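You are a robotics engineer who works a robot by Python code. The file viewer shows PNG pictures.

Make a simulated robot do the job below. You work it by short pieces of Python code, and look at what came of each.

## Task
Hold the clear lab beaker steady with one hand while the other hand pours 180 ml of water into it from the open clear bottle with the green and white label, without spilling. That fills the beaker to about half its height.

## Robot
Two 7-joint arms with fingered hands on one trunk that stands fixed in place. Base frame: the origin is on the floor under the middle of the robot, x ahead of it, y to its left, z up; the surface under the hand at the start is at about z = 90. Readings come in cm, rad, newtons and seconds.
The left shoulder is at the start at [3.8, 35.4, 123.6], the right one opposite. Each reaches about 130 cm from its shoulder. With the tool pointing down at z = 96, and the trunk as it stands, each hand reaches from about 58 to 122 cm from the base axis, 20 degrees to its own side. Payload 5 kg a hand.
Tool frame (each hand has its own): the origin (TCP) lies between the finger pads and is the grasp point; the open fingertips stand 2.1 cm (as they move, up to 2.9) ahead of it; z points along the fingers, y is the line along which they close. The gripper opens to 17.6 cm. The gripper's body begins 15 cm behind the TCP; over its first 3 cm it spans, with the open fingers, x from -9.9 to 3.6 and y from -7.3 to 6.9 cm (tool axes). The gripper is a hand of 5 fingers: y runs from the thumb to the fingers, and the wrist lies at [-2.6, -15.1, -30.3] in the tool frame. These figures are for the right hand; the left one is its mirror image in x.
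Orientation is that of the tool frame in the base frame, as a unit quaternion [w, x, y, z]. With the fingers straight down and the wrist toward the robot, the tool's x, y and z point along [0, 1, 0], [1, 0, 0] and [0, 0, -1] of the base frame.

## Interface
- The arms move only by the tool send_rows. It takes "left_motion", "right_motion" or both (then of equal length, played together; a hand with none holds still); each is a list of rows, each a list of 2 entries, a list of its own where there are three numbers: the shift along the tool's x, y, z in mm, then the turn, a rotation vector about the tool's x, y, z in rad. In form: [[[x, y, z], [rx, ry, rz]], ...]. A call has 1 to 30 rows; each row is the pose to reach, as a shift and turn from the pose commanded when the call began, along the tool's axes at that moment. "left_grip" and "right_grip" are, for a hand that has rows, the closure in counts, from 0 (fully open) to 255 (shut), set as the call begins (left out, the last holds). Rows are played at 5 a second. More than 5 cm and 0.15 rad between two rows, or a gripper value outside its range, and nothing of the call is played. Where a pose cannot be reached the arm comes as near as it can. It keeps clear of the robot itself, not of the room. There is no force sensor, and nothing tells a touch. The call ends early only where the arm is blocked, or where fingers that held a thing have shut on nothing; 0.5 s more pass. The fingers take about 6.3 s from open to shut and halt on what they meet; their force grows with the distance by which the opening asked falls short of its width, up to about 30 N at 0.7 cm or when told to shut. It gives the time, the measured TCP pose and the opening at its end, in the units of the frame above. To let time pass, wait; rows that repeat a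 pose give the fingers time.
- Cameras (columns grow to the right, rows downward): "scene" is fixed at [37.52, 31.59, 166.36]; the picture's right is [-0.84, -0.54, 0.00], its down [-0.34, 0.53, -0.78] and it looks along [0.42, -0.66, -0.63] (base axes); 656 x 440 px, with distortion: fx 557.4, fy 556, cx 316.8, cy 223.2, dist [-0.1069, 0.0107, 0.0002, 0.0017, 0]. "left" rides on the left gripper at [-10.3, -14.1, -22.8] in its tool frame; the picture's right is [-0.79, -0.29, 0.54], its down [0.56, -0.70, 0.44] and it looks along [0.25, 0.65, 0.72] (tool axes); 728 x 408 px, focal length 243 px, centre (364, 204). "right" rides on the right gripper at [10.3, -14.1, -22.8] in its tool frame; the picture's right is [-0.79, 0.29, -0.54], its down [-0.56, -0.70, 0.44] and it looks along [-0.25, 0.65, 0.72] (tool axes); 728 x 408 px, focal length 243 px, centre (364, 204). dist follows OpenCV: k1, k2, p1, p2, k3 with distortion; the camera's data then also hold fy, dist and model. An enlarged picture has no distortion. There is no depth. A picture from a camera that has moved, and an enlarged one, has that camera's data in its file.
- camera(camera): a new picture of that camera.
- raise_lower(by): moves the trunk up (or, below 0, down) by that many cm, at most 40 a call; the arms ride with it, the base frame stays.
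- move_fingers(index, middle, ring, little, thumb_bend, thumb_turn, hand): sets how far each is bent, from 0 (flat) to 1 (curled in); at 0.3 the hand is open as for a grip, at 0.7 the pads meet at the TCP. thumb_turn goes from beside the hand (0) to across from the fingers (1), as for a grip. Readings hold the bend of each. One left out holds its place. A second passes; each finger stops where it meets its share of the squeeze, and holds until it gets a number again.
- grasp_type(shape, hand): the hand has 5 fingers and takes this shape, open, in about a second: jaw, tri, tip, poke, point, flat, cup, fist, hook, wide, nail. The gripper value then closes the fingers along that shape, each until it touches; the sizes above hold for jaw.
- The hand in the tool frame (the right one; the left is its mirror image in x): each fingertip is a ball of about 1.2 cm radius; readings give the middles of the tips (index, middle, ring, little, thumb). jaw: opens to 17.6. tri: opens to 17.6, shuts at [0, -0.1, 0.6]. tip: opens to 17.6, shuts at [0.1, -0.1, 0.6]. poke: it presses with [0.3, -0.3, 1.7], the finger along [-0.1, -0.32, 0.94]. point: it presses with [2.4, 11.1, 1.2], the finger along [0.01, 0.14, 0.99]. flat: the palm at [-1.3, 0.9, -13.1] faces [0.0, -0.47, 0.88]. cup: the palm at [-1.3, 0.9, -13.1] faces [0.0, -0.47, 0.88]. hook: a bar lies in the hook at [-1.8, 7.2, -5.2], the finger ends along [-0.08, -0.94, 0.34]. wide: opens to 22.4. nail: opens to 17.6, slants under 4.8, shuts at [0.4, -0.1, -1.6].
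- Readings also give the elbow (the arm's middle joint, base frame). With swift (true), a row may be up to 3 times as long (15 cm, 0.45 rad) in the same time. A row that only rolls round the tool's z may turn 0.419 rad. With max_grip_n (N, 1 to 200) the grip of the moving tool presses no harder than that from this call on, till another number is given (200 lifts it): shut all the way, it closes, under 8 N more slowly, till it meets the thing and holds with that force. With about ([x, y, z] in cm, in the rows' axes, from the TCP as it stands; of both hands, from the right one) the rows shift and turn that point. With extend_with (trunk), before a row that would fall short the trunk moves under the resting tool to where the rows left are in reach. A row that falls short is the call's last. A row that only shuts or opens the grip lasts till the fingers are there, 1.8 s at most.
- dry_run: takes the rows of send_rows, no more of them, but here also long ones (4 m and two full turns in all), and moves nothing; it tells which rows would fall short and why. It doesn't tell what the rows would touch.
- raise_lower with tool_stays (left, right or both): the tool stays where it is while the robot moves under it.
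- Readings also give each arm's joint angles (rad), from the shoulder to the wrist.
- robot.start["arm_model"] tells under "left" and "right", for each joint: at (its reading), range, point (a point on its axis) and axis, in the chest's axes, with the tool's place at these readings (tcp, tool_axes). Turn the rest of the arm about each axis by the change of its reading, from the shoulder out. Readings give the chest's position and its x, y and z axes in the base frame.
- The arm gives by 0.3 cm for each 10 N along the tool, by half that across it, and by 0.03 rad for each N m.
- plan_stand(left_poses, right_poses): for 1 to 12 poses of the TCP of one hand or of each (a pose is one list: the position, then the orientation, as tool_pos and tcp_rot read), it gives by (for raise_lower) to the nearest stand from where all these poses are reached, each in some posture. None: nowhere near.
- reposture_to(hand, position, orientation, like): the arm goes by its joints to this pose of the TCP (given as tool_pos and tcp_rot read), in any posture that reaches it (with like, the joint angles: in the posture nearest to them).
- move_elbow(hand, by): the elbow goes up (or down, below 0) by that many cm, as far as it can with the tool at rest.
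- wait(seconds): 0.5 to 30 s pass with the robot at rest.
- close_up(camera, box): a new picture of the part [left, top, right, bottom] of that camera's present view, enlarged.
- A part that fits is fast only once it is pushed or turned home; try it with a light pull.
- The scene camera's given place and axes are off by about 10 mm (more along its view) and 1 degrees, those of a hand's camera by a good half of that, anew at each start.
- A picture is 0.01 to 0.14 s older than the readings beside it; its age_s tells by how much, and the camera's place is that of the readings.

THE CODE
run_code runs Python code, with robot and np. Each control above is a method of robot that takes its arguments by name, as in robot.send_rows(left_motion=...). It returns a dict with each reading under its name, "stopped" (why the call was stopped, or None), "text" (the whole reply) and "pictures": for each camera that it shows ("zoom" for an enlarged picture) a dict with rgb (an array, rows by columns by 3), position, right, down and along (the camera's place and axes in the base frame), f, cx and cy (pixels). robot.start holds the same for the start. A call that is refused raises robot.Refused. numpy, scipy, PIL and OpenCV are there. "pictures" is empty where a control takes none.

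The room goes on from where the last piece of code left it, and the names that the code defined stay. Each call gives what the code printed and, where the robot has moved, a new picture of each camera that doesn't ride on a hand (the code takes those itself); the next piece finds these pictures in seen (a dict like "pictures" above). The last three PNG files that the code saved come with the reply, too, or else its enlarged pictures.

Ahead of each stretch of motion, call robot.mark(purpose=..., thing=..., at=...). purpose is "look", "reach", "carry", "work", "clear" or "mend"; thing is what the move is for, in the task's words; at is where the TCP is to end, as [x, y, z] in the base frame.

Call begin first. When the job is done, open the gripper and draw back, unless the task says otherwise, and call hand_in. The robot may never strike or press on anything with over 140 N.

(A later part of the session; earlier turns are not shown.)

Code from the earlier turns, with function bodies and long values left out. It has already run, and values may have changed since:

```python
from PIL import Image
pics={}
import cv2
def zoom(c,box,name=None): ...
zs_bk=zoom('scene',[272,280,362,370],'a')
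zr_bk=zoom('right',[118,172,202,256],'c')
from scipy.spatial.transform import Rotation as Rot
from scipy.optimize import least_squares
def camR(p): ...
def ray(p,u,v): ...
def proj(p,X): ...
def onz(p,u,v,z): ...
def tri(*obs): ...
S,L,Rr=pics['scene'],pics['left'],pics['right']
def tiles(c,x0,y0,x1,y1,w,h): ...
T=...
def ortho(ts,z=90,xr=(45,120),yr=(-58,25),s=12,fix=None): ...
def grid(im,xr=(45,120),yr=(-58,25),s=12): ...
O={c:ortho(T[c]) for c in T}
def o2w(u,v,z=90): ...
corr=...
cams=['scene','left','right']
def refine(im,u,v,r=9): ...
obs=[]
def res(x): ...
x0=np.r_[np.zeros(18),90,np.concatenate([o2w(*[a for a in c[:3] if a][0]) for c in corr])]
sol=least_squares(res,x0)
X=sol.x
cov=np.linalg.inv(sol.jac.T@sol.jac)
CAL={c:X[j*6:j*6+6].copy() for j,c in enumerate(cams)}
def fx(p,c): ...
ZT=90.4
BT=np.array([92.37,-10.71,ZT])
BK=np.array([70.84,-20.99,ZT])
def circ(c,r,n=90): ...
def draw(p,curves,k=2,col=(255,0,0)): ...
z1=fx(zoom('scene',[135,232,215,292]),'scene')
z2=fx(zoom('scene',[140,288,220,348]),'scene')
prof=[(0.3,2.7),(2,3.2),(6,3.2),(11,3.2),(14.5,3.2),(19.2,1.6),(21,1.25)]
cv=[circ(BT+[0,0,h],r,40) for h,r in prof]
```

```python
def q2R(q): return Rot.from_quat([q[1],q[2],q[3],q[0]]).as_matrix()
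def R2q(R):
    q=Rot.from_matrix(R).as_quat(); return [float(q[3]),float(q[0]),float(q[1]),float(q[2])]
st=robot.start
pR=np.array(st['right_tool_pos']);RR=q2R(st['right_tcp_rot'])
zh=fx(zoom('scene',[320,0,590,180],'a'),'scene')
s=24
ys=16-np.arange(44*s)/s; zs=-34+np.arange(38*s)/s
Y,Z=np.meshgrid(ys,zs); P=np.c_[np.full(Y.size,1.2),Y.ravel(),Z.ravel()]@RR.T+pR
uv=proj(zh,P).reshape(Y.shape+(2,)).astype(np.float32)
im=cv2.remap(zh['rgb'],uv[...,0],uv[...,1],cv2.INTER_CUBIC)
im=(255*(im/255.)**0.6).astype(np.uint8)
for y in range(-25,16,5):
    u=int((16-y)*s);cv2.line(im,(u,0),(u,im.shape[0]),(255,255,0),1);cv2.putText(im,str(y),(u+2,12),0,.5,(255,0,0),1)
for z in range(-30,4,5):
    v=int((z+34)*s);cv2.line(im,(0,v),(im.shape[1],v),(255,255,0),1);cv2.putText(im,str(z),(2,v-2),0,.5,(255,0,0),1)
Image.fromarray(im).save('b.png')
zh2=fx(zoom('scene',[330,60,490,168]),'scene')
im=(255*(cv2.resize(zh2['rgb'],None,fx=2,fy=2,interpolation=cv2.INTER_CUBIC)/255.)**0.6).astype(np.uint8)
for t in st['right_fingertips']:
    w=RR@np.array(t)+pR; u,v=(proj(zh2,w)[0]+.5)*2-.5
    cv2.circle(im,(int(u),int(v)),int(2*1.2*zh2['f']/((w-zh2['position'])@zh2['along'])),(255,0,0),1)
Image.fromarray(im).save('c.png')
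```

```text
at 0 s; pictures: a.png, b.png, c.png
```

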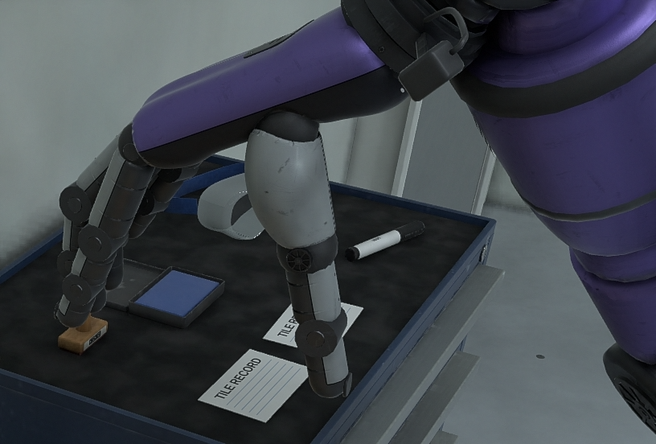

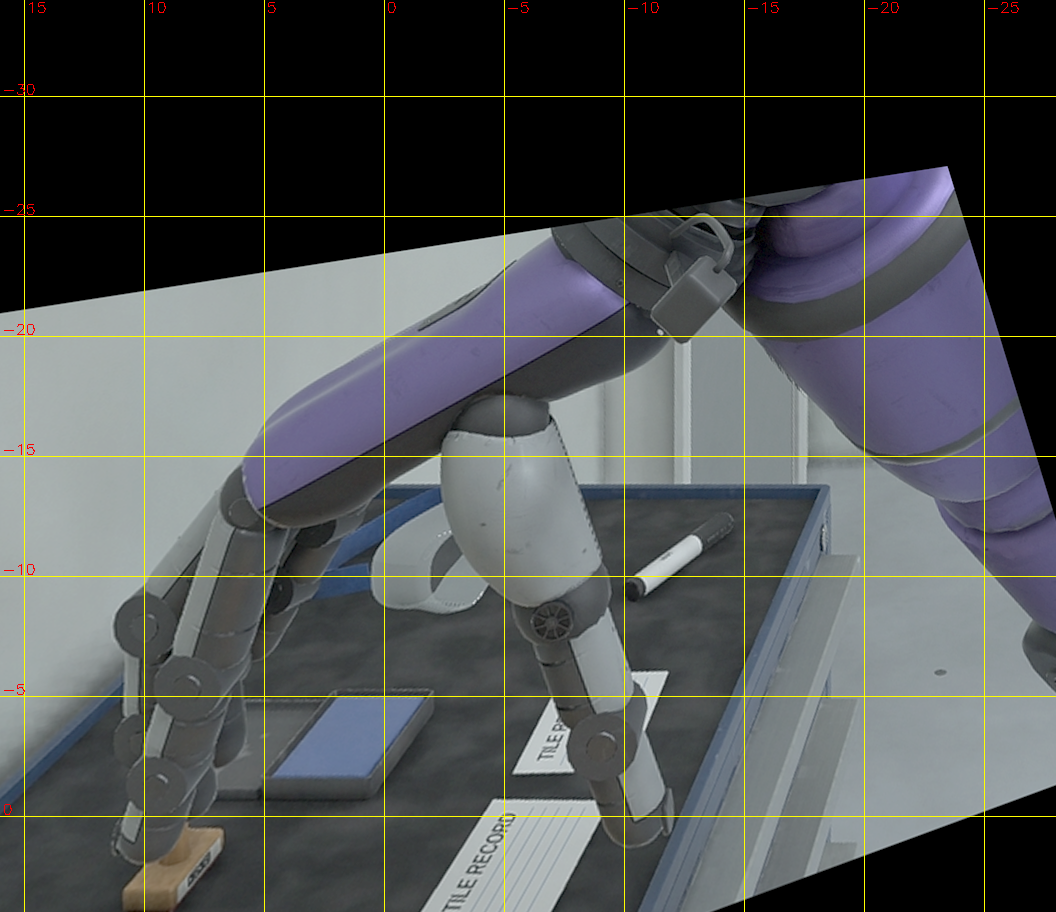

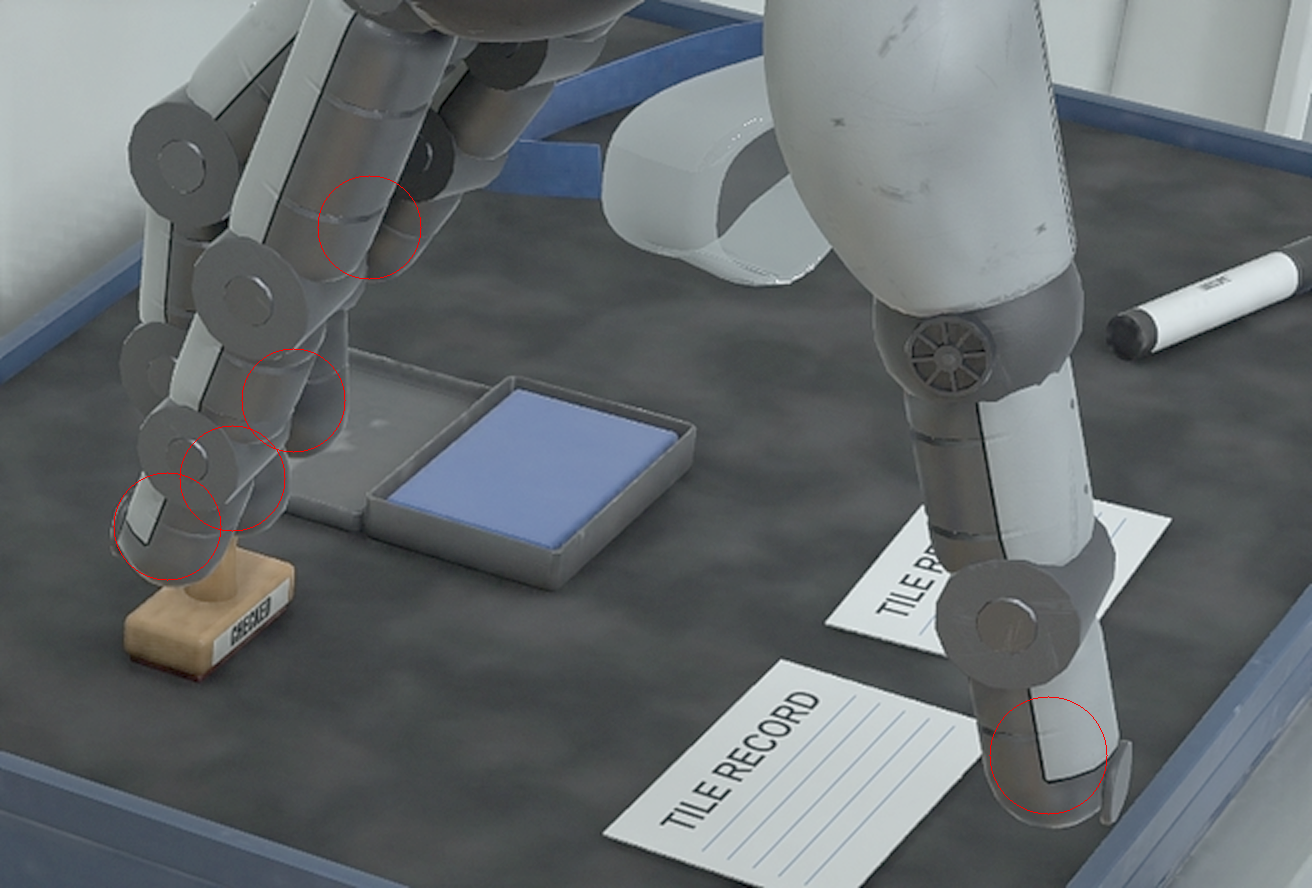

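```python
Lc=fx(L,'left')
print('box corner',onz(Lc,352,361,ZT),'spray base',onz(Lc,405,292,ZT))
for h in (10,15,20,25): print(h,onz(Lc,253,354,ZT+h),onz(Lc,352,265,ZT+h),onz(Lc,431,225,ZT+h))
def hv(a): a=np.radians(a); return np.array([np.cos(a),np.sin(a),0.])
UP=np.array([0,0,1.])
def side(hand,psi,phi):
    f=hv(psi);c,s=np.cos(np.radians(phi)),np.sin(np.radians(phi))
    z=c*f-s*UP; x=s*f+c*UP
    if hand=='left': x=-x
    return np.c_[x,np.cross(z,x),z]
def hand_spheres(hand,w):
    t=w/2+1.2; k=(10-t)/5.5; zt=0.6+min(k,1)*1.0
    ch=[]
    for x,dz,xm,dy in [(1.1,0,2.0,0),(-1.9,0,-1.5,1.8),(-4.8,-.7,-5,.8),(-7.5,-3.4,-8.4,-.5)]:
        ch.append([(xm,5.5,-13.3,1.7),((x+xm)/2,8.9+dy-2.2*k,-5.8+dz/2,1.5),(x,(9.8+dy/2)-4.2*k,zt-2.6+dz,1.3),(x,t,zt+dz,1.2)])
        ch.append([(xm,4,-14.5,2.2),(-2.6+(xm+3.2)*.5,-8,-21.5,3.2)])
    ch.append([(1.2,-5,-15,2.8),(1,-7.3+1.3*k,-8.5,2.0),(.4,-9.2+3.4*k,-3,1.6),(0,-t,zt-.2,1.3)])
    ch.append([(-2.6,-9.5,-23,4.2),(-2.6,-15.1,-30.3,5.5)])
    ch.append([(1,-11,-24,1.2),(10.3,-14.6,-23.5,1.2)]);ch.append([(10.3,-14.6,-23.5,2.2),(10.6,-15.3,-24.3,2.2)])
    out=[]
    for c in ch:
        for a,b in zip(c[:-1],c[1:]): out+=list(np.linspace(a,b,6))
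    out=np.array(out)
    if hand=='left': out[:,0]*=-1
    return out
def d_cyl(P,c,r,h,h0=0):
    a=np.hypot(P[:,0]-c[0],P[:,1]-c[1])-r; b=np.maximum(P[:,2]-ZT-h,ZT+h0-P[:,2])
    return np.where((a>0)&(b>0),np.hypot(a,b),np.maximum(a,b))
def d_box(P,lo,hi):
    q=np.maximum(np.array(lo)-P,P-np.array(hi)); return np.linalg.norm(np.maximum(q,0),axis=1)+np.minimum(q.max(1),0)
OBS={'table':lambda P:d_box(P,(48,-54,0),(112,100,ZT)),'rail':lambda P:d_box(P,(52,-15.1,0),(85.8,-11,ZT+4)),
'carr':lambda P:d_box(P,(56,-16,0),(65.5,-10.3,ZT+7)),'brk':lambda P:d_box(P,(81,-19.2,0),(85,-15,ZT+3.5)),
'scale':lambda P:d_box(P,(55,-50.5,0),(77,-33,ZT+2.2)),'cap':lambda P:d_cyl(P,(84.5,-30),1.6,1.5),
'wash':lambda P:np.minimum(d_cyl(P,(96.6,5),3.6,15),d_cyl(P,(96.6,7),4,22,15)),'spray':lambda P:d_cyl(P,(94,21.5),5.5,27),
'box':lambda P:d_box(P,(85,30,0),(112,70,ZT+22)),
'funnel':lambda P:np.minimum.reduce([d_cyl(P,(94.6,-22),r,h) for r,h in [(5.8,2),(4.5,3.6),(3,5.5),(1.8,7),(1,12.5)]]),
'beaker':lambda P:d_cyl(P,BK,3.5,9.4),'bottle':lambda P:np.minimum(d_cyl(P,BT,3.25,15),d_cyl(P,BT,2.2,21))}
def clear(hand,poses,ws,extra=None,lim=5):
    m={}
    for i,((p,R),w) in enumerate(zip(poses,ws)):
        H=hand_spheres(hand,w)
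        if extra is not None: H=np.r_[H,extra]
        P=H[:,:3]@R.T+p
        for k,f in OBS.items():
            d=(f(P)-H[:,3]).min()
            if d<m.get(k,(lim,))[0]: m[k]=(round(float(d),1),i)
    return m
def ease(t): t=np.clip(t,0,1); return t*t*(3-2*t)
def bez(pts,t):
    pts=[np.array(p,float) for p in pts]
    while len(pts)>1: pts=[a*(1-t)+b*t for a,b in zip(pts[:-1],pts[1:])]
    return pts[0]
def slerp(A,B,t): return A@Rot.from_rotvec(t*Rot.from_matrix(A.T@B).as_rotvec()).as_matrix()
CMD={h:(np.array(st[h+'_tool_pos']),q2R(st[h+'_tcp_rot'])) for h in ('left','right')}
def rows(hand,poses):
    p0,R0=CMD[hand]
    return [[(10*R0.T@(p-p0)).tolist(),Rot.from_matrix(R0.T@R).as_rotvec().tolist()] for p,R in poses]
def steps(hand,poses):
    q=[CMD[hand]]+poses
    return max(np.linalg.norm(a[0]-b[0]) for a,b in zip(q,q[1:])),max(Rot.from_matrix(a[1].T@b[1]).magnitude() for a,b in zip(q,q[1:]))
PSI,PHI=-31,15
GL=(BT+1.9*hv(PSI)+10.0*UP,side('left',PSI,PHI))
GR=(BK-0.3*hv(92)+7.3*UP,side('right',92,38))
preL=GL[0]-10*hv(PSI)+2.0*UP; preR=GR[0]-7*hv(92)+3.5*UP
N=20
pl=[(bez([CMD['left'][0],[78,5,120],preL-6*hv(PSI)+3*UP,preL],ease(i/N)),slerp(CMD['left'][1],GL[1],ease(i/(N-2)))) for i in range(1,N+1)]
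pr=[(bez([CMD['right'][0],preR-6*hv(92)+5*UP,preR],ease(i/N)),slerp(CMD['right'][1],GR[1],ease(i/(N-2)))) for i in range(1,N+1)]
ws=[max(10.5,17.6-2.8*0.2*i) for i in range(N)]
print(steps('left',pl),clear('left',pl,ws)); print(steps('right',pr),clear('right',pr,ws))
print(clear('left',[(preL+(GL[0]-preL)*t,GL[1]) for t in np.linspace(0,1,10)],[10.5]*10))
print(clear('right',[(preR+(GR[0]-preR)*t,GR[1]) for t in np.linspace(0,1,10)],[10.8]*10))
print(robot.dry_run(left_motion=rows('left',pl+[GL]),right_motion=rows('right',pr+[GR]))['text'])
```

```text
box corner [85.967 38.3   90.4  ] spray base [94.16  19.599 90.4  ]
10 [ 95.158  60.17  100.4  ] [102.044  26.03  100.4  ] [100.17    5.326 100.4  ]
15 [ 92.802  53.822 105.4  ] [ 98.943  23.379 105.4  ] [ 97.271   4.916 105.4  ]
20 [ 90.446  47.473 110.4  ] [ 95.842  20.727 110.4  ] [ 94.373   4.507 110.4  ]
25 [ 88.091  41.125 115.4  ] [ 92.74   18.076 115.4  ] [ 91.474   4.097 115.4  ]
(np.float64(2.5404143870511047), 0.13415153657049772) {'spray': (2.3, 6), 'wash': (4.1, 8), 'table': (4.1, 19), 'bottle': (4.8, 19)}
(np.float64(2.171984294270725), 0.07549103361361026) {'scale': (2.9, 19), 'beaker': (4.1, 19)}
{'table': (2.1, 9), 'wash': (1.3, 9), 'bottle': (1.9, 6), 'carr': (2.7, 9), 'rail': (4.4, 9), 'funnel': (2.9, 9)}
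{'scale': (1.9, 3), 'beaker': (1.8, 8), 'table': (1.5, 9), 'cap': (4.3, 9), 'carr': (3.4, 9), 'brk': (3.2, 9), 'rail': (4.3, 9)}
every row is in reach
left fingertips at the last pose, as now bent (base frame): [[99.7, -3.6, 101.4], [99.1, -3.2, 98.4], [97.9, -2.4, 95.8], [94.5, -0.7, 94.0], [88.9, -20.6, 100.3]]
right fingertips at the last pose, as now bent (base frame): [[80.6, -19.8, 98.3], [80.7, -21.6, 95.8], [80.9, -23.9, 94.0], [80.7, -28.1, 93.8], [60.6, -21.4, 97.5]]
at 0 s; pictures: scene
```

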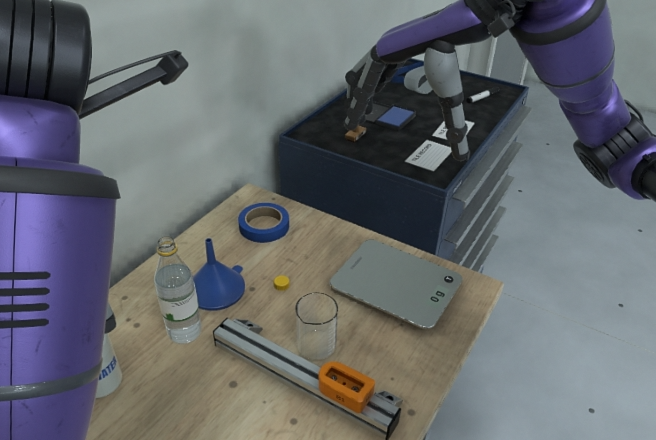

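```python
zb=fx(zoom('scene',[262,289,372,363]),'scene'); EMPTY_S=zb
def unwrap(p,c,r,a0,a1,h0=-0.5,h1=10,s=80,step=1):
    hs=h1-np.arange(int((h1-h0)*s))/s; an=np.radians(a0)+np.arange(int(np.radians(a1-a0)*r*s))/(r*s)
    A,H=np.meshgrid(an,hs); P=c+np.c_[r*np.cos(A.ravel()),r*np.sin(A.ravel()),H.ravel()]
    uv=proj(p,P).reshape(A.shape+(2,)).astype(np.float32)
    im=cv2.remap(p['rgb'],uv[...,0],uv[...,1],cv2.INTER_CUBIC)
    lo,hi=np.percentile(im,[1,99.8]); im=np.clip((im-lo)/(hi-lo)*255,0,255).astype(np.uint8)
    for h in np.arange(np.ceil(h0),h1,step):
        v=int((h1-h)*s);cv2.line(im,(0,v),(30,v),(255,255,0),1);cv2.putText(im,str(h),(2,v-2),0,.5,(255,0,0),1)
    for a in range(int(np.ceil(a0/10))*10,int(a1),10):
        u=int(np.radians(a-a0)*r*s);cv2.line(im,(u,0),(u,20),(255,255,0),1);cv2.putText(im,str(a),(u+2,32),0,.4,(255,0,0),1)
    return im
# rim fit from the dark ring
def fit_rim(p,c,r,skip=(60,120)):
    g=cv2.GaussianBlur(p['rgb'].astype(np.float32).mean(2),(0,0),1); pts=[]
    for a in range(0,360,6):
        if skip[0]<a<skip[1]: continue
        rr=np.linspace(r-.35,r+.35,50); P=c+rr[:,None]*hv(a); uv=proj(p,P).astype(np.float32)
        v=cv2.remap(g,uv[None,:,0],uv[None,:,1],cv2.INTER_LINEAR)[0]; pts.append(P[v.argmin()])
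    pts=np.array(pts)
    return least_squares(lambda x:np.hypot(*(pts[:,:2]-x[:2]).T)-x[2],[c[0],c[1],r],loss='soft_l1',f_scale=.02).x
for h in (9.2,9.35,9.5): print(h,fit_rim(zb,BK+h*UP,3.4),fit_rim(fx(zr_bk,'right'),BK+h*UP,3.4))
c=fit_rim(zb,BK+9.35*UP,3.4); BKs=np.array([c[0],c[1],ZT])
Image.fromarray(unwrap(zb,BKs,3.33,40,215)).save('a.png')
prof=[(0,2.7),(.5,3.15),(1.2,3.25),(6,3.25),(12.6,3.25),(13.6,3.1),(16,2.25),(18.6,1.3)]
Image.fromarray(draw(z1,[circ(BT+h*UP,r,80) for h,r in prof])).save('b.png')
z3=fx(zoom('right',[150,38,250,110]),'right')
Image.fromarray(draw(z3,[circ(BT+h*UP,r,80) for h,r in prof])).save('c.png')
```

```text
9.2 [ 71.037 -21.203   3.436] [ 71.    -21.011   3.429]
9.35 [ 70.96  -21.086   3.431] [ 70.943 -21.064   3.417]
9.5 [ 70.884 -20.963   3.423] [ 70.89  -21.117   3.408]
at 0 s; pictures: a.png, b.png, c.png
```

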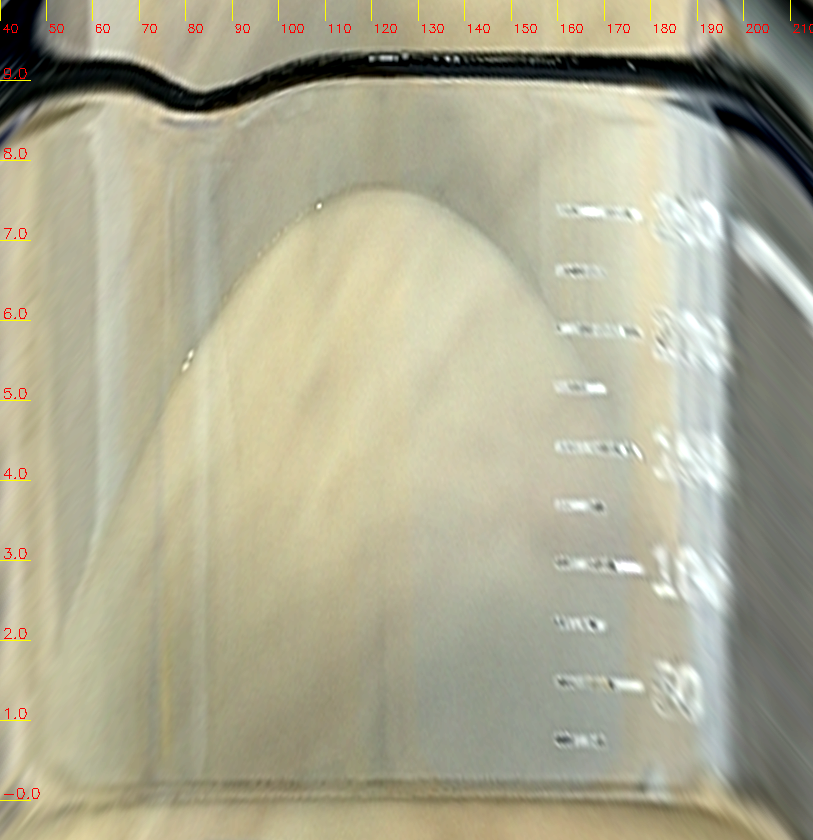

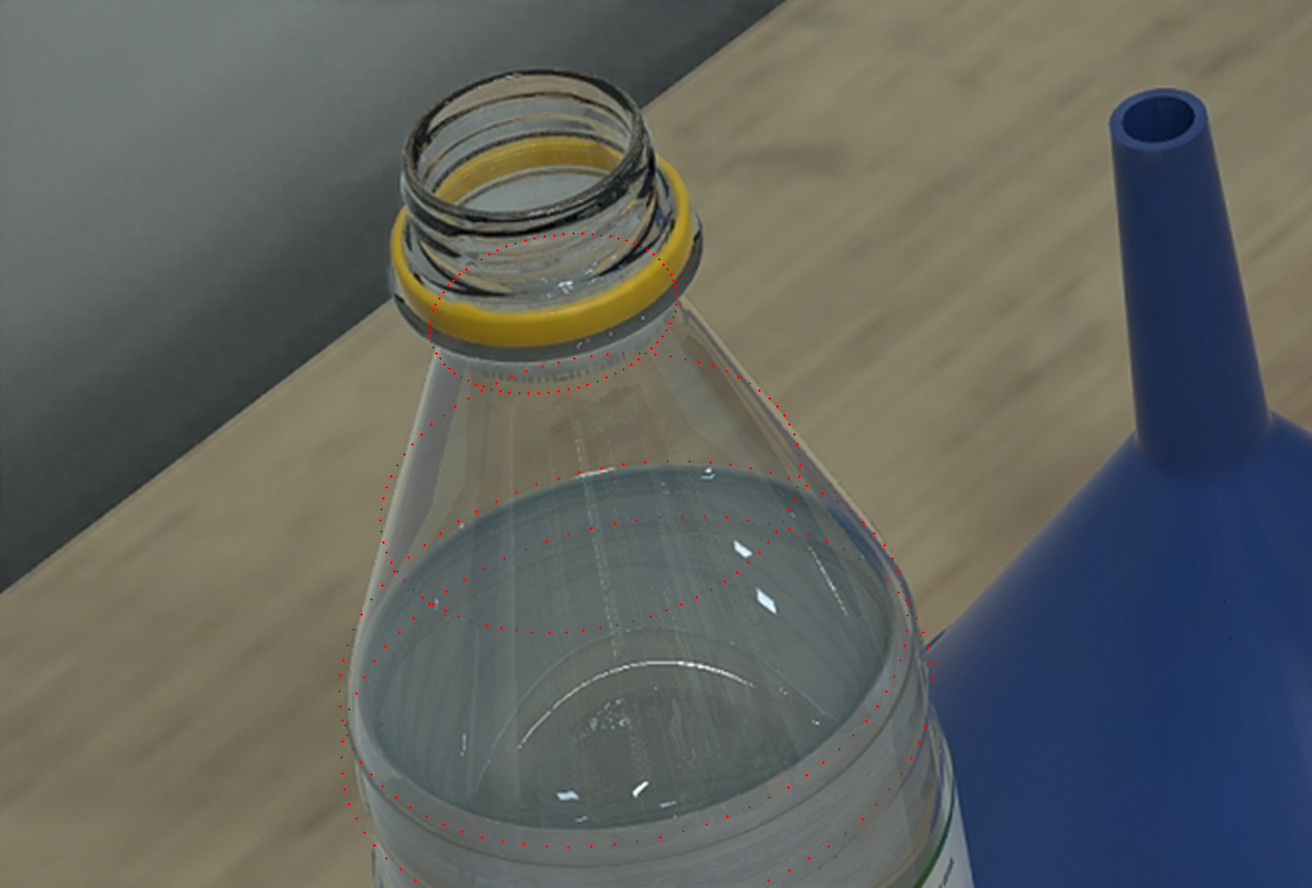

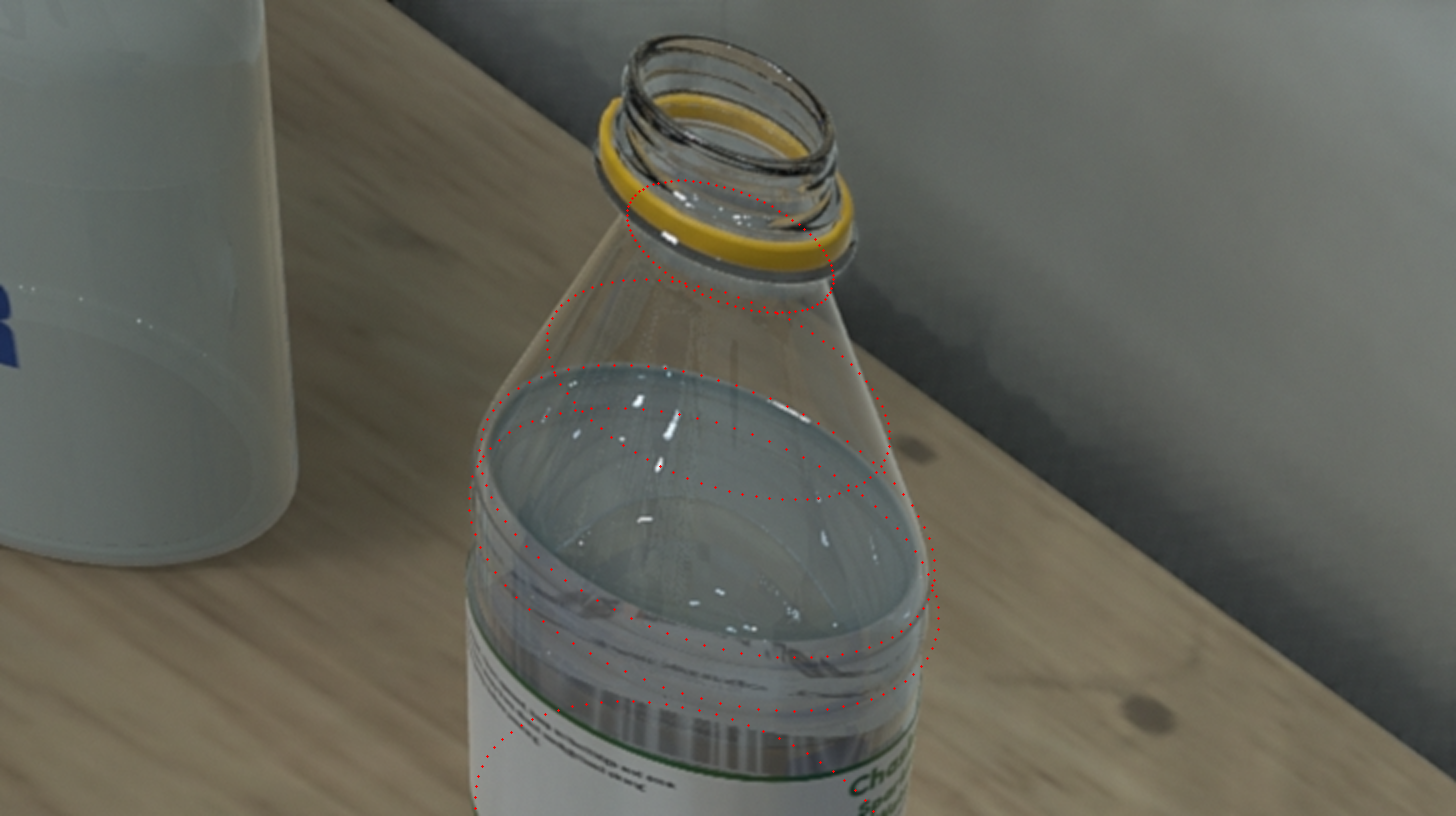

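```python
BK=np.array([70.94,-21.07,ZT])
PH=[0,.5,1.2,6,12.6,13.3,13.9,16,18.7,21]; PRi=[2.5,3.05,3.15,3.15,3.14,3.1,2.95,2.15,1.17,1.1]
hh=np.linspace(0.15,21,800); rr=np.interp(hh,PH,PRi); dh=hh[1]-hh[0]
V0=(np.pi*rr**2*dh)[hh<13.75].sum()
def Vkeep(th,head=0):
    t=np.radians(th); u=np.clip((-1.1+(21-hh)/np.tan(t)+head/np.sin(t))/rr,-1,1)
    return (rr**2*(np.pi-np.arccos(u)+u*np.sqrt(1-u*u))*dh).sum()
print(V0,(np.pi*rr**2*dh).sum()); print([(t,round(V0-Vkeep(t)),round(V0-Vkeep(t,.2))) for t in range(72,91)])
# bottle frame in the tool: origin = base middle, z = axis, x = side over which it pours
def bottle_in_tool(G,beta):
    n=hv(PSI-beta); RB=np.c_[n,np.cross(UP,n),UP]
    return G[1].T@(BT-G[0]),G[1].T@RB
def RBw(d,th):
    n=hv(d); a=np.cross(UP,n); return Rot.from_rotvec(a*np.radians(th)).as_matrix()@np.c_[n,a,UP]
LIP=np.array([1.2,0,21.])
def pose_from(BinT,RB,pt,at):
    R=RB@BinT[1].T; return at-R@(BinT[0]+BinT[1]@pt),R
def bot_sph(BinT):
    return np.array([list(BinT[0]+BinT[1]@np.array([r*np.cos(a),r*np.sin(a),h]))+[0.1] for h in list(np.arange(0,21.1,.7)) for r in [np.interp(h,PH,PRi)+(0.5 if 18.8<h<19.8 else 0)] for a in np.linspace(0,2*np.pi,20,endpoint=False)])
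def los(cam,tg,Hs):
    o=[]
    for t in tg:
        d=cam-t;Ln=np.linalg.norm(d);d/=Ln; s=np.clip((Hs[:,:3]-t)@d,0,Ln-5); o.append(round(float((np.linalg.norm(Hs[:,:3]-t-s[:,None]*d,axis=1)-Hs[:,3]).min()),1))
    return o
def world(hand,pose,w):
    H=hand_spheres(hand,w); return np.c_[H[:,:3]@pose[1].T+pose[0],H[:,3]]
ob=OBS.pop('bottle'); HRw=world('right',GR,6.8)
for d in (-100,-115,-130,-145,-160):
  for beta in (35,45,55):
    Bi=bottle_in_tool(GL,beta)
    ps=[pose_from(Bi,RBw(d,th),LIP,BK-1.2*hv(d)+h*UP) for th,h in ((74,13.2),(86,11.4))]
    Hs=world('left',ps[1],6.5); cam=ps[1][0]+ps[1][1]@[-10.3,-14.1,-22.8]
    hh_=(np.linalg.norm(Hs[:,None,:3]-HRw[None,:,:3],axis=2)-Hs[:,None,3]-HRw[None,:,3]).min()
    print(d,beta,clear('left',ps,[6.5]*2,bot_sph(Bi),4),'hh',round(hh_,1),'los',los(S['position'],[BK+5.4*UP+3.3*hv(a) for a in (80,122,165,302)],Hs),'cam',cam.round(),'wrist',(ps[1][0]+ps[1][1]@[2.6,-15.1,-30.3]).round())
OBS['bottle']=ob
```

```text
419.8777210435981 500.4544501597094
[(72, -30, -40), (73, -23, -33), (74, -15, -26), (75, -6, -18), (76, 5, -9), (77, 17, 2), (78, 32, 15), (79, 49, 30), (80, 68, 48), (81, 88, 68), (82, 109, 88), (83, 131, 110), (84, 154, 132), (85, 176, 155), (86, 199, 177), (87, 222, 200), (88, 244, 223), (89, 266, 245), (90, 288, 267)]
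-100 35 {'rail': (1.2, 0), 'carr': (1.4, 0), 'beaker': (1.3, 1)} hh 7.6 los [-1.4, -2.5, -2.0, -2.5] cam [ 49. -20. 110.] wrist [ 44.  -8. 117.]
-100 45 {'rail': (0.9, 0), 'carr': (1.1, 0), 'beaker': (1.3, 1)} hh 7.9 los [-1.2, -2.4, -1.3, -1.7] cam [ 48. -21. 106.] wrist [ 42.  -8. 112.]
-100 55 {'rail': (0.7, 0), 'carr': (0.6, 0), 'beaker': (1.3, 1)} hh 7.3 los [-1.1, -1.5, -1.2, -0.7] cam [ 48. -21. 102.] wrist [ 41.  -8. 106.]
-115 35 {'rail': (1.0, 0), 'carr': (3.8, 0), 'beaker': (1.3, 1)} hh 7.0 los [-2.3, -2.4, -2.0, -2.5] cam [ 50. -15. 110.] wrist [ 49.  -2. 117.]
-115 45 {'rail': (0.7, 0), 'carr': (3.0, 0), 'beaker': (1.3, 1)} hh 7.1 los [-1.5, -2.2, -2.1, -1.8] cam [ 49. -15. 106.] wrist [ 46.  -1. 112.]
-115 55 {'rail': (0.6, 0), 'carr': (2.1, 1), 'beaker': (1.3, 1)} hh 6.7 los [-1.5, -1.5, -1.4, -1.3] cam [ 49. -15. 102.] wrist [ 45.  -1. 106.]
-130 35 {'rail': (0.9, 0), 'beaker': (1.3, 1)} hh 6.1 los [-2.1, -1.3, 0.5, 0.4] cam [ 52. -10. 110.] wrist [ 54.   3. 117.]
-130 45 {'rail': (0.7, 0), 'brk': (4.0, 0), 'beaker': (1.3, 1)} hh 6.0 los [-1.5, -0.6, 1.1, 1.1] cam [ 52.  -9. 106.] wrist [ 52.   4. 112.]
-130 55 {'rail': (0.6, 0), 'brk': (3.1, 0), 'beaker': (1.3, 1)} hh 5.7 los [-1.1, -0.1, 1.7, 1.6] cam [ 51.  -9. 102.] wrist [ 51.   5. 106.]
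-145 35 {'rail': (0.9, 0), 'brk': (2.5, 0), 'beaker': (1.3, 1)} hh 5.0 los [1.8, 2.6, 3.6, 3.9] cam [ 56.  -5. 110.] wrist [ 61.   7. 117.]
-145 45 {'rail': (0.7, 0), 'brk': (1.8, 0), 'beaker': (1.3, 1)} hh 5.1 los [1.9, 3.5, 5.3, 4.1] cam [ 55.  -5. 106.] wrist [ 60.   8. 112.]
-145 55 {'rail': (0.6, 0), 'brk': (1.3, 0), 'beaker': (1.3, 1)} hh 4.8 los [2.0, 3.6, 5.5, 4.3] cam [ 55.  -5. 102.] wrist [ 59.   9. 106.]
-160 35 {'rail': (1.0, 0), 'brk': (1.4, 0), 'funnel': (3.8, 0), 'beaker': (1.3, 1)} hh 3.4 los [4.1, 3.8, 4.9, 7.2] cam [ 61.  -2. 110.] wrist [ 69.   8. 117.]
-160 45 {'rail': (1.1, 0), 'brk': (1.2, 0), 'funnel': (3.8, 0), 'beaker': (1.3, 1)} hh 3.7 los [5.5, 6.9, 7.8, 7.1] cam [ 60.  -1. 106.] wrist [ 68.  10. 112.]
-160 55 {'rail': (1.3, 0), 'brk': (1.1, 0), 'funnel': (3.8, 0), 'beaker': (1.3, 1)} hh 4.0 los [5.3, 7.2, 9.2, 7.1] cam [ 60.  -1. 102.] wrist [ 67.  11. 106.]
at 0 s; pictures: none, as the robot has not moved
```

```python
D,BETA=-145,45
Bi=bottle_in_tool(GL,BETA)
GR=(BK-0.3*hv(95)+7.3*UP,side('right',95,38)); preR=GR[0]-7*hv(95)+4*UP
pl=[(bez([CMD['left'][0],[77,5,124],preL-6*hv(PSI)+3*UP,preL],ease(i/N)),slerp(CMD['left'][1],GL[1],ease(i/(N-2)))) for i in range(1,N+1)]
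pr=[(bez([CMD['right'][0],preR-6*hv(95)+5*UP,preR],ease(i/N)),slerp(CMD['right'][1],GR[1],ease(i/(N-2)))) for i in range(1,N+1)]
print(steps('left',pl),clear('left',pl,ws)); print(steps('right',pr),clear('right',pr,ws))
seq=pl[3::4]+[GL,(GL[0]+8*UP,GL[1])]+[pose_from(Bi,RBw(D,th),LIP,BK-b*hv(D)+h*UP) for th,b,h in ((35,8,23),(60,2,18),(74,1.2,13.8),(88,1.2,11.4))]
print(robot.dry_run(left_motion=rows('left',seq),right_motion=rows('right',pr[3::4]+[GR]*6))['text'])
```

```text
(np.float64(2.7024024950587857), 0.13415153657049772) {'spray': (3.6, 6), 'wash': (4.5, 19), 'table': (4.1, 19), 'bottle': (4.8, 19)}
(np.float64(2.138336146495202), 0.07576518918485942) {'scale': (3.6, 19), 'beaker': (4.2, 19)}
every row is in reach
left fingertips at the last pose, as now bent (base frame): [[85.3, -21.9, 107.8], [87.5, -19.8, 108.2], [89.1, -17.5, 109.2], [89.0, -14.1, 111.6], [77.4, -9.7, 93.9]]
right fingertips at the last pose, as now bent (base frame): [[80.6, -19.4, 98.3], [80.8, -21.1, 95.8], [81.1, -23.4, 94.0], [81.2, -27.6, 93.8], [60.7, -22.0, 97.5]]
at 0 s; pictures: scene
```

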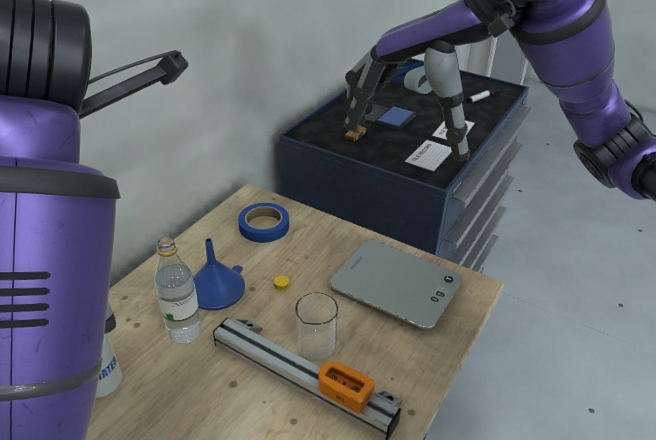

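```python
AM=st['arm_model']; CP=np.array(st['chest position']); CA=np.array(st['chest axes']).T
def fk(hand,q):
    m=AM[hand]; R=np.eye(3); t=np.zeros(3); pts=[];ax=[]
    for i in range(7):
        a=np.array(m['axis'][i]);p=np.array(m['point'][i]); pts.append(CP+CA@(R@p+t));ax.append(CA@R@a)
        Ri=Rot.from_rotvec(a/np.linalg.norm(a)*(q[i]-m['at'][i])).as_matrix(); t=t+R@(p-Ri@p); R=R@Ri
    return CP+CA@(R@m['tcp']+t),CA@R@np.array(m['tool_axes']).T,np.array(pts),np.array(ax)
def track(hand,q,poses):
    q=np.array(q,float);out=[]
    for p,R in poses:
        for _ in range(60):
            P,Rc,pts,ax=fk(hand,q); J=np.r_[np.cross(ax,P-pts).T/30,ax.T]
            e=np.r_[(p-P)/30,Rot.from_matrix(R@Rc.T).as_rotvec()]; n=np.linalg.norm(e)
            if n<1e-4:break
            q=q+np.linalg.pinv(J)@(e*min(1,.05/n))
        out.append((q.copy(),pts[3],pts[5]))
    return out
for h in ('left','right'): print(fk(h,AM[h]['at'])[:2],fk(h,AM[h]['at'])[2][3])
for o in track('left',AM['left']['at'],seq): print(o[0].round(2),o[1].round(),o[2].round())
for o in track('right',AM['right']['at'],pr[3::4]+[GR]): print(o[0].round(2),o[1].round(),o[2].round())
```

```text
(array([ 85.718,  11.783, 125.09 ]), array([[-0.002,  1.   ,  0.013],
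       [ 1.   ,  0.002,  0.001],
       [ 0.   ,  0.013, -1.   ]])) [ 53.602  38.39  119.331]
(array([ 67.986, -46.474, 121.797]), array([[-0.001,  1.   ,  0.013],
       [ 1.   ,  0.   , -0.002],
       [-0.002,  0.013, -1.   ]])) [ 35.898 -73.197 116.118]
[ 1.4   0.1  -0.54  1.61  0.46 -2.03  0.82] [ 53.  38. 114.] [ 67.  15. 152.]
[ 1.13  0.07 -0.56  1.96  0.19 -1.95  1.24] [ 49.  37. 102.] [ 56.  13. 140.]
[ 0.79  0.02 -0.73  2.07 -0.29 -1.67  1.72] [39. 34. 88.] [ 50.   5. 122.]
[ 0.63 -0.05 -0.83  1.91 -0.66 -1.44  2.16] [32. 30. 83.] [ 51.  -2. 110.]
[ 0.62 -0.08 -0.84  1.84 -0.72 -1.4   2.25] [32. 29. 82.] [ 52.  -4. 108.]
[ 0.73 -0.16 -0.81  1.53 -0.72 -1.27  2.36] [36. 25. 86.] [ 61.  -9. 106.]
[ 0.81 -0.2  -0.77  1.58 -0.67 -1.35  2.26] [38. 23. 89.] [ 61.  -9. 114.]
[ 1.3   0.48 -1.29  1.69  0.8  -0.44  1.27] [ 47.  55. 109.] [ 70.  15. 115.]
[ 1.26  0.44 -1.28  1.81  0.4  -0.6   1.2 ] [ 47.  54. 107.] [ 63.  11. 115.]
[ 1.24  0.43 -1.32  1.84  0.21 -0.64  1.12] [ 47.  53. 106.] [ 61.   9. 113.]
[ 1.26  0.42 -1.36  1.87  0.06 -0.69  1.03] [ 48.  52. 107.] [ 59.   8. 112.]
[ 1.21  0.87 -0.4   1.98  1.15 -1.91  0.71] [ 35. -73. 113.] [ 55. -50. 148.]
[ 0.97  0.86 -0.27  2.01  1.22 -1.7   0.79] [ 32. -73. 106.] [ 57. -53. 139.]
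[ 0.71  0.79 -0.13  2.01  1.29 -1.47  0.8 ] [ 28. -71.  97.] [ 58. -55. 129.]
[ 0.55  0.71 -0.06  1.99  1.34 -1.33  0.76] [ 25. -68.  91.] [ 59. -56. 120.]
[ 0.52  0.68 -0.06  1.99  1.33 -1.3   0.75] [ 24. -67.  90.] [ 59. -55. 118.]
[ 0.49  0.61 -0.15  2.04  1.2  -1.25  0.81] [ 24. -63.  87.] [ 58. -48. 114.]
at 0 s; pictures: none, as the robot has not moved
```

```python
def worst(hand,pose,dz):
    sg=1 if hand=='left' else -1
    sh=np.array([3.8,35.4*sg,123.6+dz]); w=pose[0]+pose[1]@[2.6*sg,-15.1,-30.3]
    l1,l2=50.1,46.2; dd=np.linalg.norm(w-sh);u=(w-sh)/dd; a=(l1*l1-l2*l2+dd*dd)/(2*dd); r=np.sqrt(l1*l1-a*a)
    e1=np.cross(UP,u)*sg;e1/=np.linalg.norm(e1);e2=np.cross(u,e1);e2*=-np.sign(e2[2])
    return round(min(OBS['table'](np.linspace(sh+a*u+r*(np.cos(s)*e1+np.sin(s)*e2),w,30)).min() for s in np.linspace(0,2,30)),1)
for dz in (0,10,15,20,25): print(dz,[worst('left',p,dz) for p in seq],worst('right',GR,dz))
CP0=CP.copy(); CP=CP0+20*UP
for o in track('left',AM['left']['at'],seq): print(o[0].round(2),o[1].round(),o[2].round())
for o in track('right',AM['right']['at'],pr[3::4]+[GR]): print(o[0].round(2),o[1].round(),o[2].round())
```

```text
0 [np.float64(18.8), np.float64(7.4), np.float64(5.5), np.float64(5.4), np.float64(5.4), np.float64(4.3), np.float64(5.6), np.float64(4.0), np.float64(5.1), np.float64(5.3), np.float64(5.6)] 7.6
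10 [np.float64(20.5), np.float64(12.2), np.float64(12.4), np.float64(12.0), np.float64(11.2), np.float64(9.2), np.float64(11.8), np.float64(9.9), np.float64(10.8), np.float64(10.7), np.float64(10.9)] 12.7
15 [np.float64(21.9), np.float64(15.5), np.float64(16.2), np.float64(14.7), np.float64(13.4), np.float64(11.4), np.float64(14.8), np.float64(12.8), np.float64(13.6), np.float64(13.3), np.float64(13.4)] 15.1
20 [np.float64(23.8), np.float64(19.1), np.float64(20.1), np.float64(16.7), np.float64(15.0), np.float64(13.5), np.float64(17.6), np.float64(15.8), np.float64(16.3), np.float64(15.8), np.float64(15.8)] 17.4
25 [np.float64(26.3), np.float64(23.0), np.float64(23.9), np.float64(18.2), np.float64(16.3), np.float64(15.3), np.float64(20.1), np.float64(18.6), np.float64(18.8), np.float64(18.0), np.float64(17.9)] 19.4
[ 1.09  0.18 -0.63  1.77  0.36 -1.85  0.87] [ 47.  42. 120.] [ 67.  15. 152.]
[ 0.79  0.16 -0.65  2.02  0.04 -1.69  1.28] [ 39.  41. 108.] [ 56.  13. 140.]
[ 0.46  0.06 -0.74  1.97 -0.49 -1.31  1.81] [25. 36. 98.] [ 50.   5. 122.]
[ 0.34 -0.07 -0.76  1.7  -0.91 -1.07  2.35] [20. 29. 96.] [ 51.  -2. 110.]
[ 0.35 -0.11 -0.75  1.61 -0.99 -1.04  2.47] [20. 28. 97.] [ 52.  -4. 108.]
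[ 0.52 -0.21 -0.73  1.28 -1.03 -0.97  2.61] [ 27.  22. 101.] [ 61.  -9. 106.]
[ 0.55 -0.23 -0.71  1.4  -0.94 -1.04  2.44] [ 28.  22. 102.] [ 61.  -9. 114.]
[ 1.17  0.45 -1.49  1.52  0.19 -0.17  1.78] [ 45.  54. 123.] [ 70.  15. 115.]
[ 1.1   0.42 -1.45  1.65 -0.12 -0.39  1.59] [ 44.  53. 120.] [ 63.  11. 115.]
[ 1.07  0.41 -1.46  1.66 -0.3  -0.46  1.49] [ 44.  52. 118.] [ 61.   9. 113.]
[ 1.07  0.39 -1.5   1.68 -0.45 -0.54  1.38] [ 44.  51. 118.] [ 59.   8. 112.]
[ 0.79  0.98 -0.39  2.11  1.   -1.59  0.72] [ 25. -76. 124.] [ 55. -50. 148.]
[ 0.59  0.94 -0.3   2.06  1.08 -1.35  0.73] [ 22. -75. 119.] [ 57. -53. 139.]
[ 0.4   0.84 -0.22  1.96  1.22 -1.11  0.64] [ 18. -72. 113.] [ 58. -55. 129.]
[ 0.31  0.75 -0.19  1.87  1.36 -0.99  0.5 ] [ 16. -69. 108.] [ 59. -56. 120.]
[ 0.3   0.72 -0.2   1.85  1.37 -0.96  0.48] [ 16. -68. 107.] [ 59. -55. 118.]
[ 0.29  0.64 -0.29  1.87  1.22 -0.91  0.54] [ 16. -64. 105.] [ 58. -48. 114.]
at 0 s; pictures: none, as the robot has not moved
```

```python
robot.mark(purpose='reach',thing='open clear bottle (left hand) and clear lab beaker (right hand)',at=GL[0].tolist())
r=robot.raise_lower(by=12); print(r['text'])
CMD={h:(np.array(r[h+'_tool_pos']),q2R(r[h+'_tcp_rot'])) for h in ('left','right')}
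N=22
pl=[(bez([CMD['left'][0],[80,3,121],preL-6*hv(PSI)+3*UP,preL],ease(i/N)),slerp(CMD['left'][1],GL[1],ease(i/(N-2)))) for i in range(1,N+1)]
pr=[(bez([CMD['right'][0],preR-7*hv(95)+6*UP,preR],ease(i/N)),slerp(CMD['right'][1],GR[1],ease(i/(N-2)))) for i in range(1,N+1)]
ws=[max(10.5,17.6-2.8*0.2*i) for i in range(N)]
cl,cr=clear('left',pl,ws),clear('right',pr,ws)
print(steps('left',pl),cl); print(steps('right',pr),cr)
LOG=[]
def go(left=None,right=None,quiet=False,**kw):
    global last
    if left: kw['left_motion']=rows('left',left)
    if right: kw['right_motion']=rows('right',right)
    r=robot.send_rows(**kw); last=r; LOG.append({k:v for k,v in r.items() if k!='pictures'})
    if not quiet or r['stopped']: print(r['text'])
    for h,ps in (('left',left),('right',right)):
        if ps:
            CMD[h]=ps[-1]; m=meas(h)
            print(h,'t',r['time'],'err',m[0]-ps[-1][0],np.degrees(Rot.from_matrix(m[1]@ps[-1][1].T).as_rotvec()))
    return r
def meas(h): return np.array(last[h+'_tool_pos']),q2R(last[h+'_tcp_rot'])
if r['stopped'] is None and min(v[0] for v in list(cl.values())+list(cr.values()))>3:
    go(pl,pr,left_grip=103,right_grip=98)
    for c,n in (('left','a'),('right','b')):
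        p=robot.camera(camera=c)['pictures'][c]; pics[c+'2']=p
        Image.fromarray(draw(fx(p,c),[circ(BT+h*UP,r_,40) for h,r_ in ((0,2.7),(6,3.2),(10.8,3.2),(21,1.25))]+[circ(BK,3.38,40),circ(BK+9.37*UP,3.42,40)])).save(n+'.png')
```

```text
time: 2.0
left_tool_pos: [87.63, 11.84, 135.54]
left_tcp_rot: [-0.001, 0.707, 0.708, 0.0]
left_gripper_width: 17.56
left_shape: jaw
left_bend: [0.3, 0.3, 0.3, 0.3, 0.3, 0.97]
left_fingertips: [[-1.11, 9.95, 0.57], [1.89, 9.98, 0.66], [4.9, 10.17, -0.08], [7.49, 9.73, -3.24], [-0.06, -10.2, 0.4]]
left_joint angles: [1.424, 0.058, -0.525, 1.435, 0.433, -2.046, 0.579]
left_elbow: [52.43, 36.53, 129.97]
right_tool_pos: [69.93, -46.47, 132.49]
right_tcp_rot: [0.0, 0.708, 0.707, -0.002]
right_gripper_width: 17.54
right_shape: jaw
right_bend: [0.3, 0.3, 0.3, 0.3, 0.3, 0.97]
right_fingertips: [[1.07, 9.97, 0.59], [-1.89, 9.97, 0.69], [-4.79, 10.06, 0.01], [-7.46, 9.78, -3.26], [0.01, -10.06, 0.37]]
right_joint angles: [1.248, 0.852, -0.414, 1.986, 1.087, -2.026, 0.649]
right_elbow: [35.84, -72.13, 127.45]
trunk travel left (down, up): [-51.5, 28.6]
chest position: [2.75, 0.01, 135.6]
chest axes: [[0.9992, 0.0004, -0.0408], [-0.0003, 1.0, 0.0002], [0.0408, -0.0002, 0.9992]]
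(np.float64(3.0447623277945333), 0.12095242112048175) {'spray': (4.8, 8), 'wash': (4.2, 10), 'table': (4.1, 21), 'bottle': (4.8, 21)}
(np.float64(2.7150980645856606), 0.0683429860919982) {'scale': (3.6, 21), 'beaker': (4.2, 21)}
time: 7.5
left_tool_pos: [85.17, -6.71, 102.82]
left_tcp_rot: [0.588, 0.213, 0.764, -0.161]
left_gripper_width: 10.51
left_shape: jaw
left_bend: [0.46, 0.46, 0.46, 0.47, 0.46, 1.0]
left_fingertips: [[-1.02, 6.45, 0.67], [1.92, 6.49, 0.73], [4.76, 6.52, 0.0], [7.3, 6.23, -1.88], [0.0, -6.69, 0.54]]
left_joint angles: [0.565, 0.047, -0.998, 1.744, -0.75, -1.361, 2.52]
left_elbow: [30.09, 34.78, 93.82]
right_tool_pos: [71.29, -28.39, 102.3]
right_tcp_rot: [-0.321, 0.606, 0.665, 0.297]
right_gripper_width: 10.89
right_shape: jaw
right_bend: [0.45, 0.45, 0.45, 0.45, 0.45, 0.99]
right_fingertips: [[0.99, 6.6, 0.73], [-1.83, 6.66, 0.78], [-4.7, 6.83, 0.02], [-7.55, 7.15, -2.07], [0.0, -6.84, 0.47]]
right_joint angles: [0.358, 0.892, -0.283, 1.957, 1.435, -0.913, 0.644]
right_elbow: [16.21, -73.47, 106.72]
left joints allow a turn about the tool's z of: [6.283, -1.222]
right joints allow a turn about the tool's z of: [3.142, -3.142]
trunk travel left (down, up): [-51.5, 28.6]
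chest position: [2.64, 0.01, 135.82]
chest axes: [[0.9992, 0.0003, -0.0395], [-0.0003, 1.0, 0.0002], [0.0395, -0.0002, 0.9992]]
left t 7.5 err [-0.257 -0.172  0.42 ] [ 0.171 -0.214  0.04 ]
right t 7.5 err [-0.286 -0.048  0.6  ] [-0.124 -0.353  0.149]
at 8 s; pictures: scene, a.png, b.png
```

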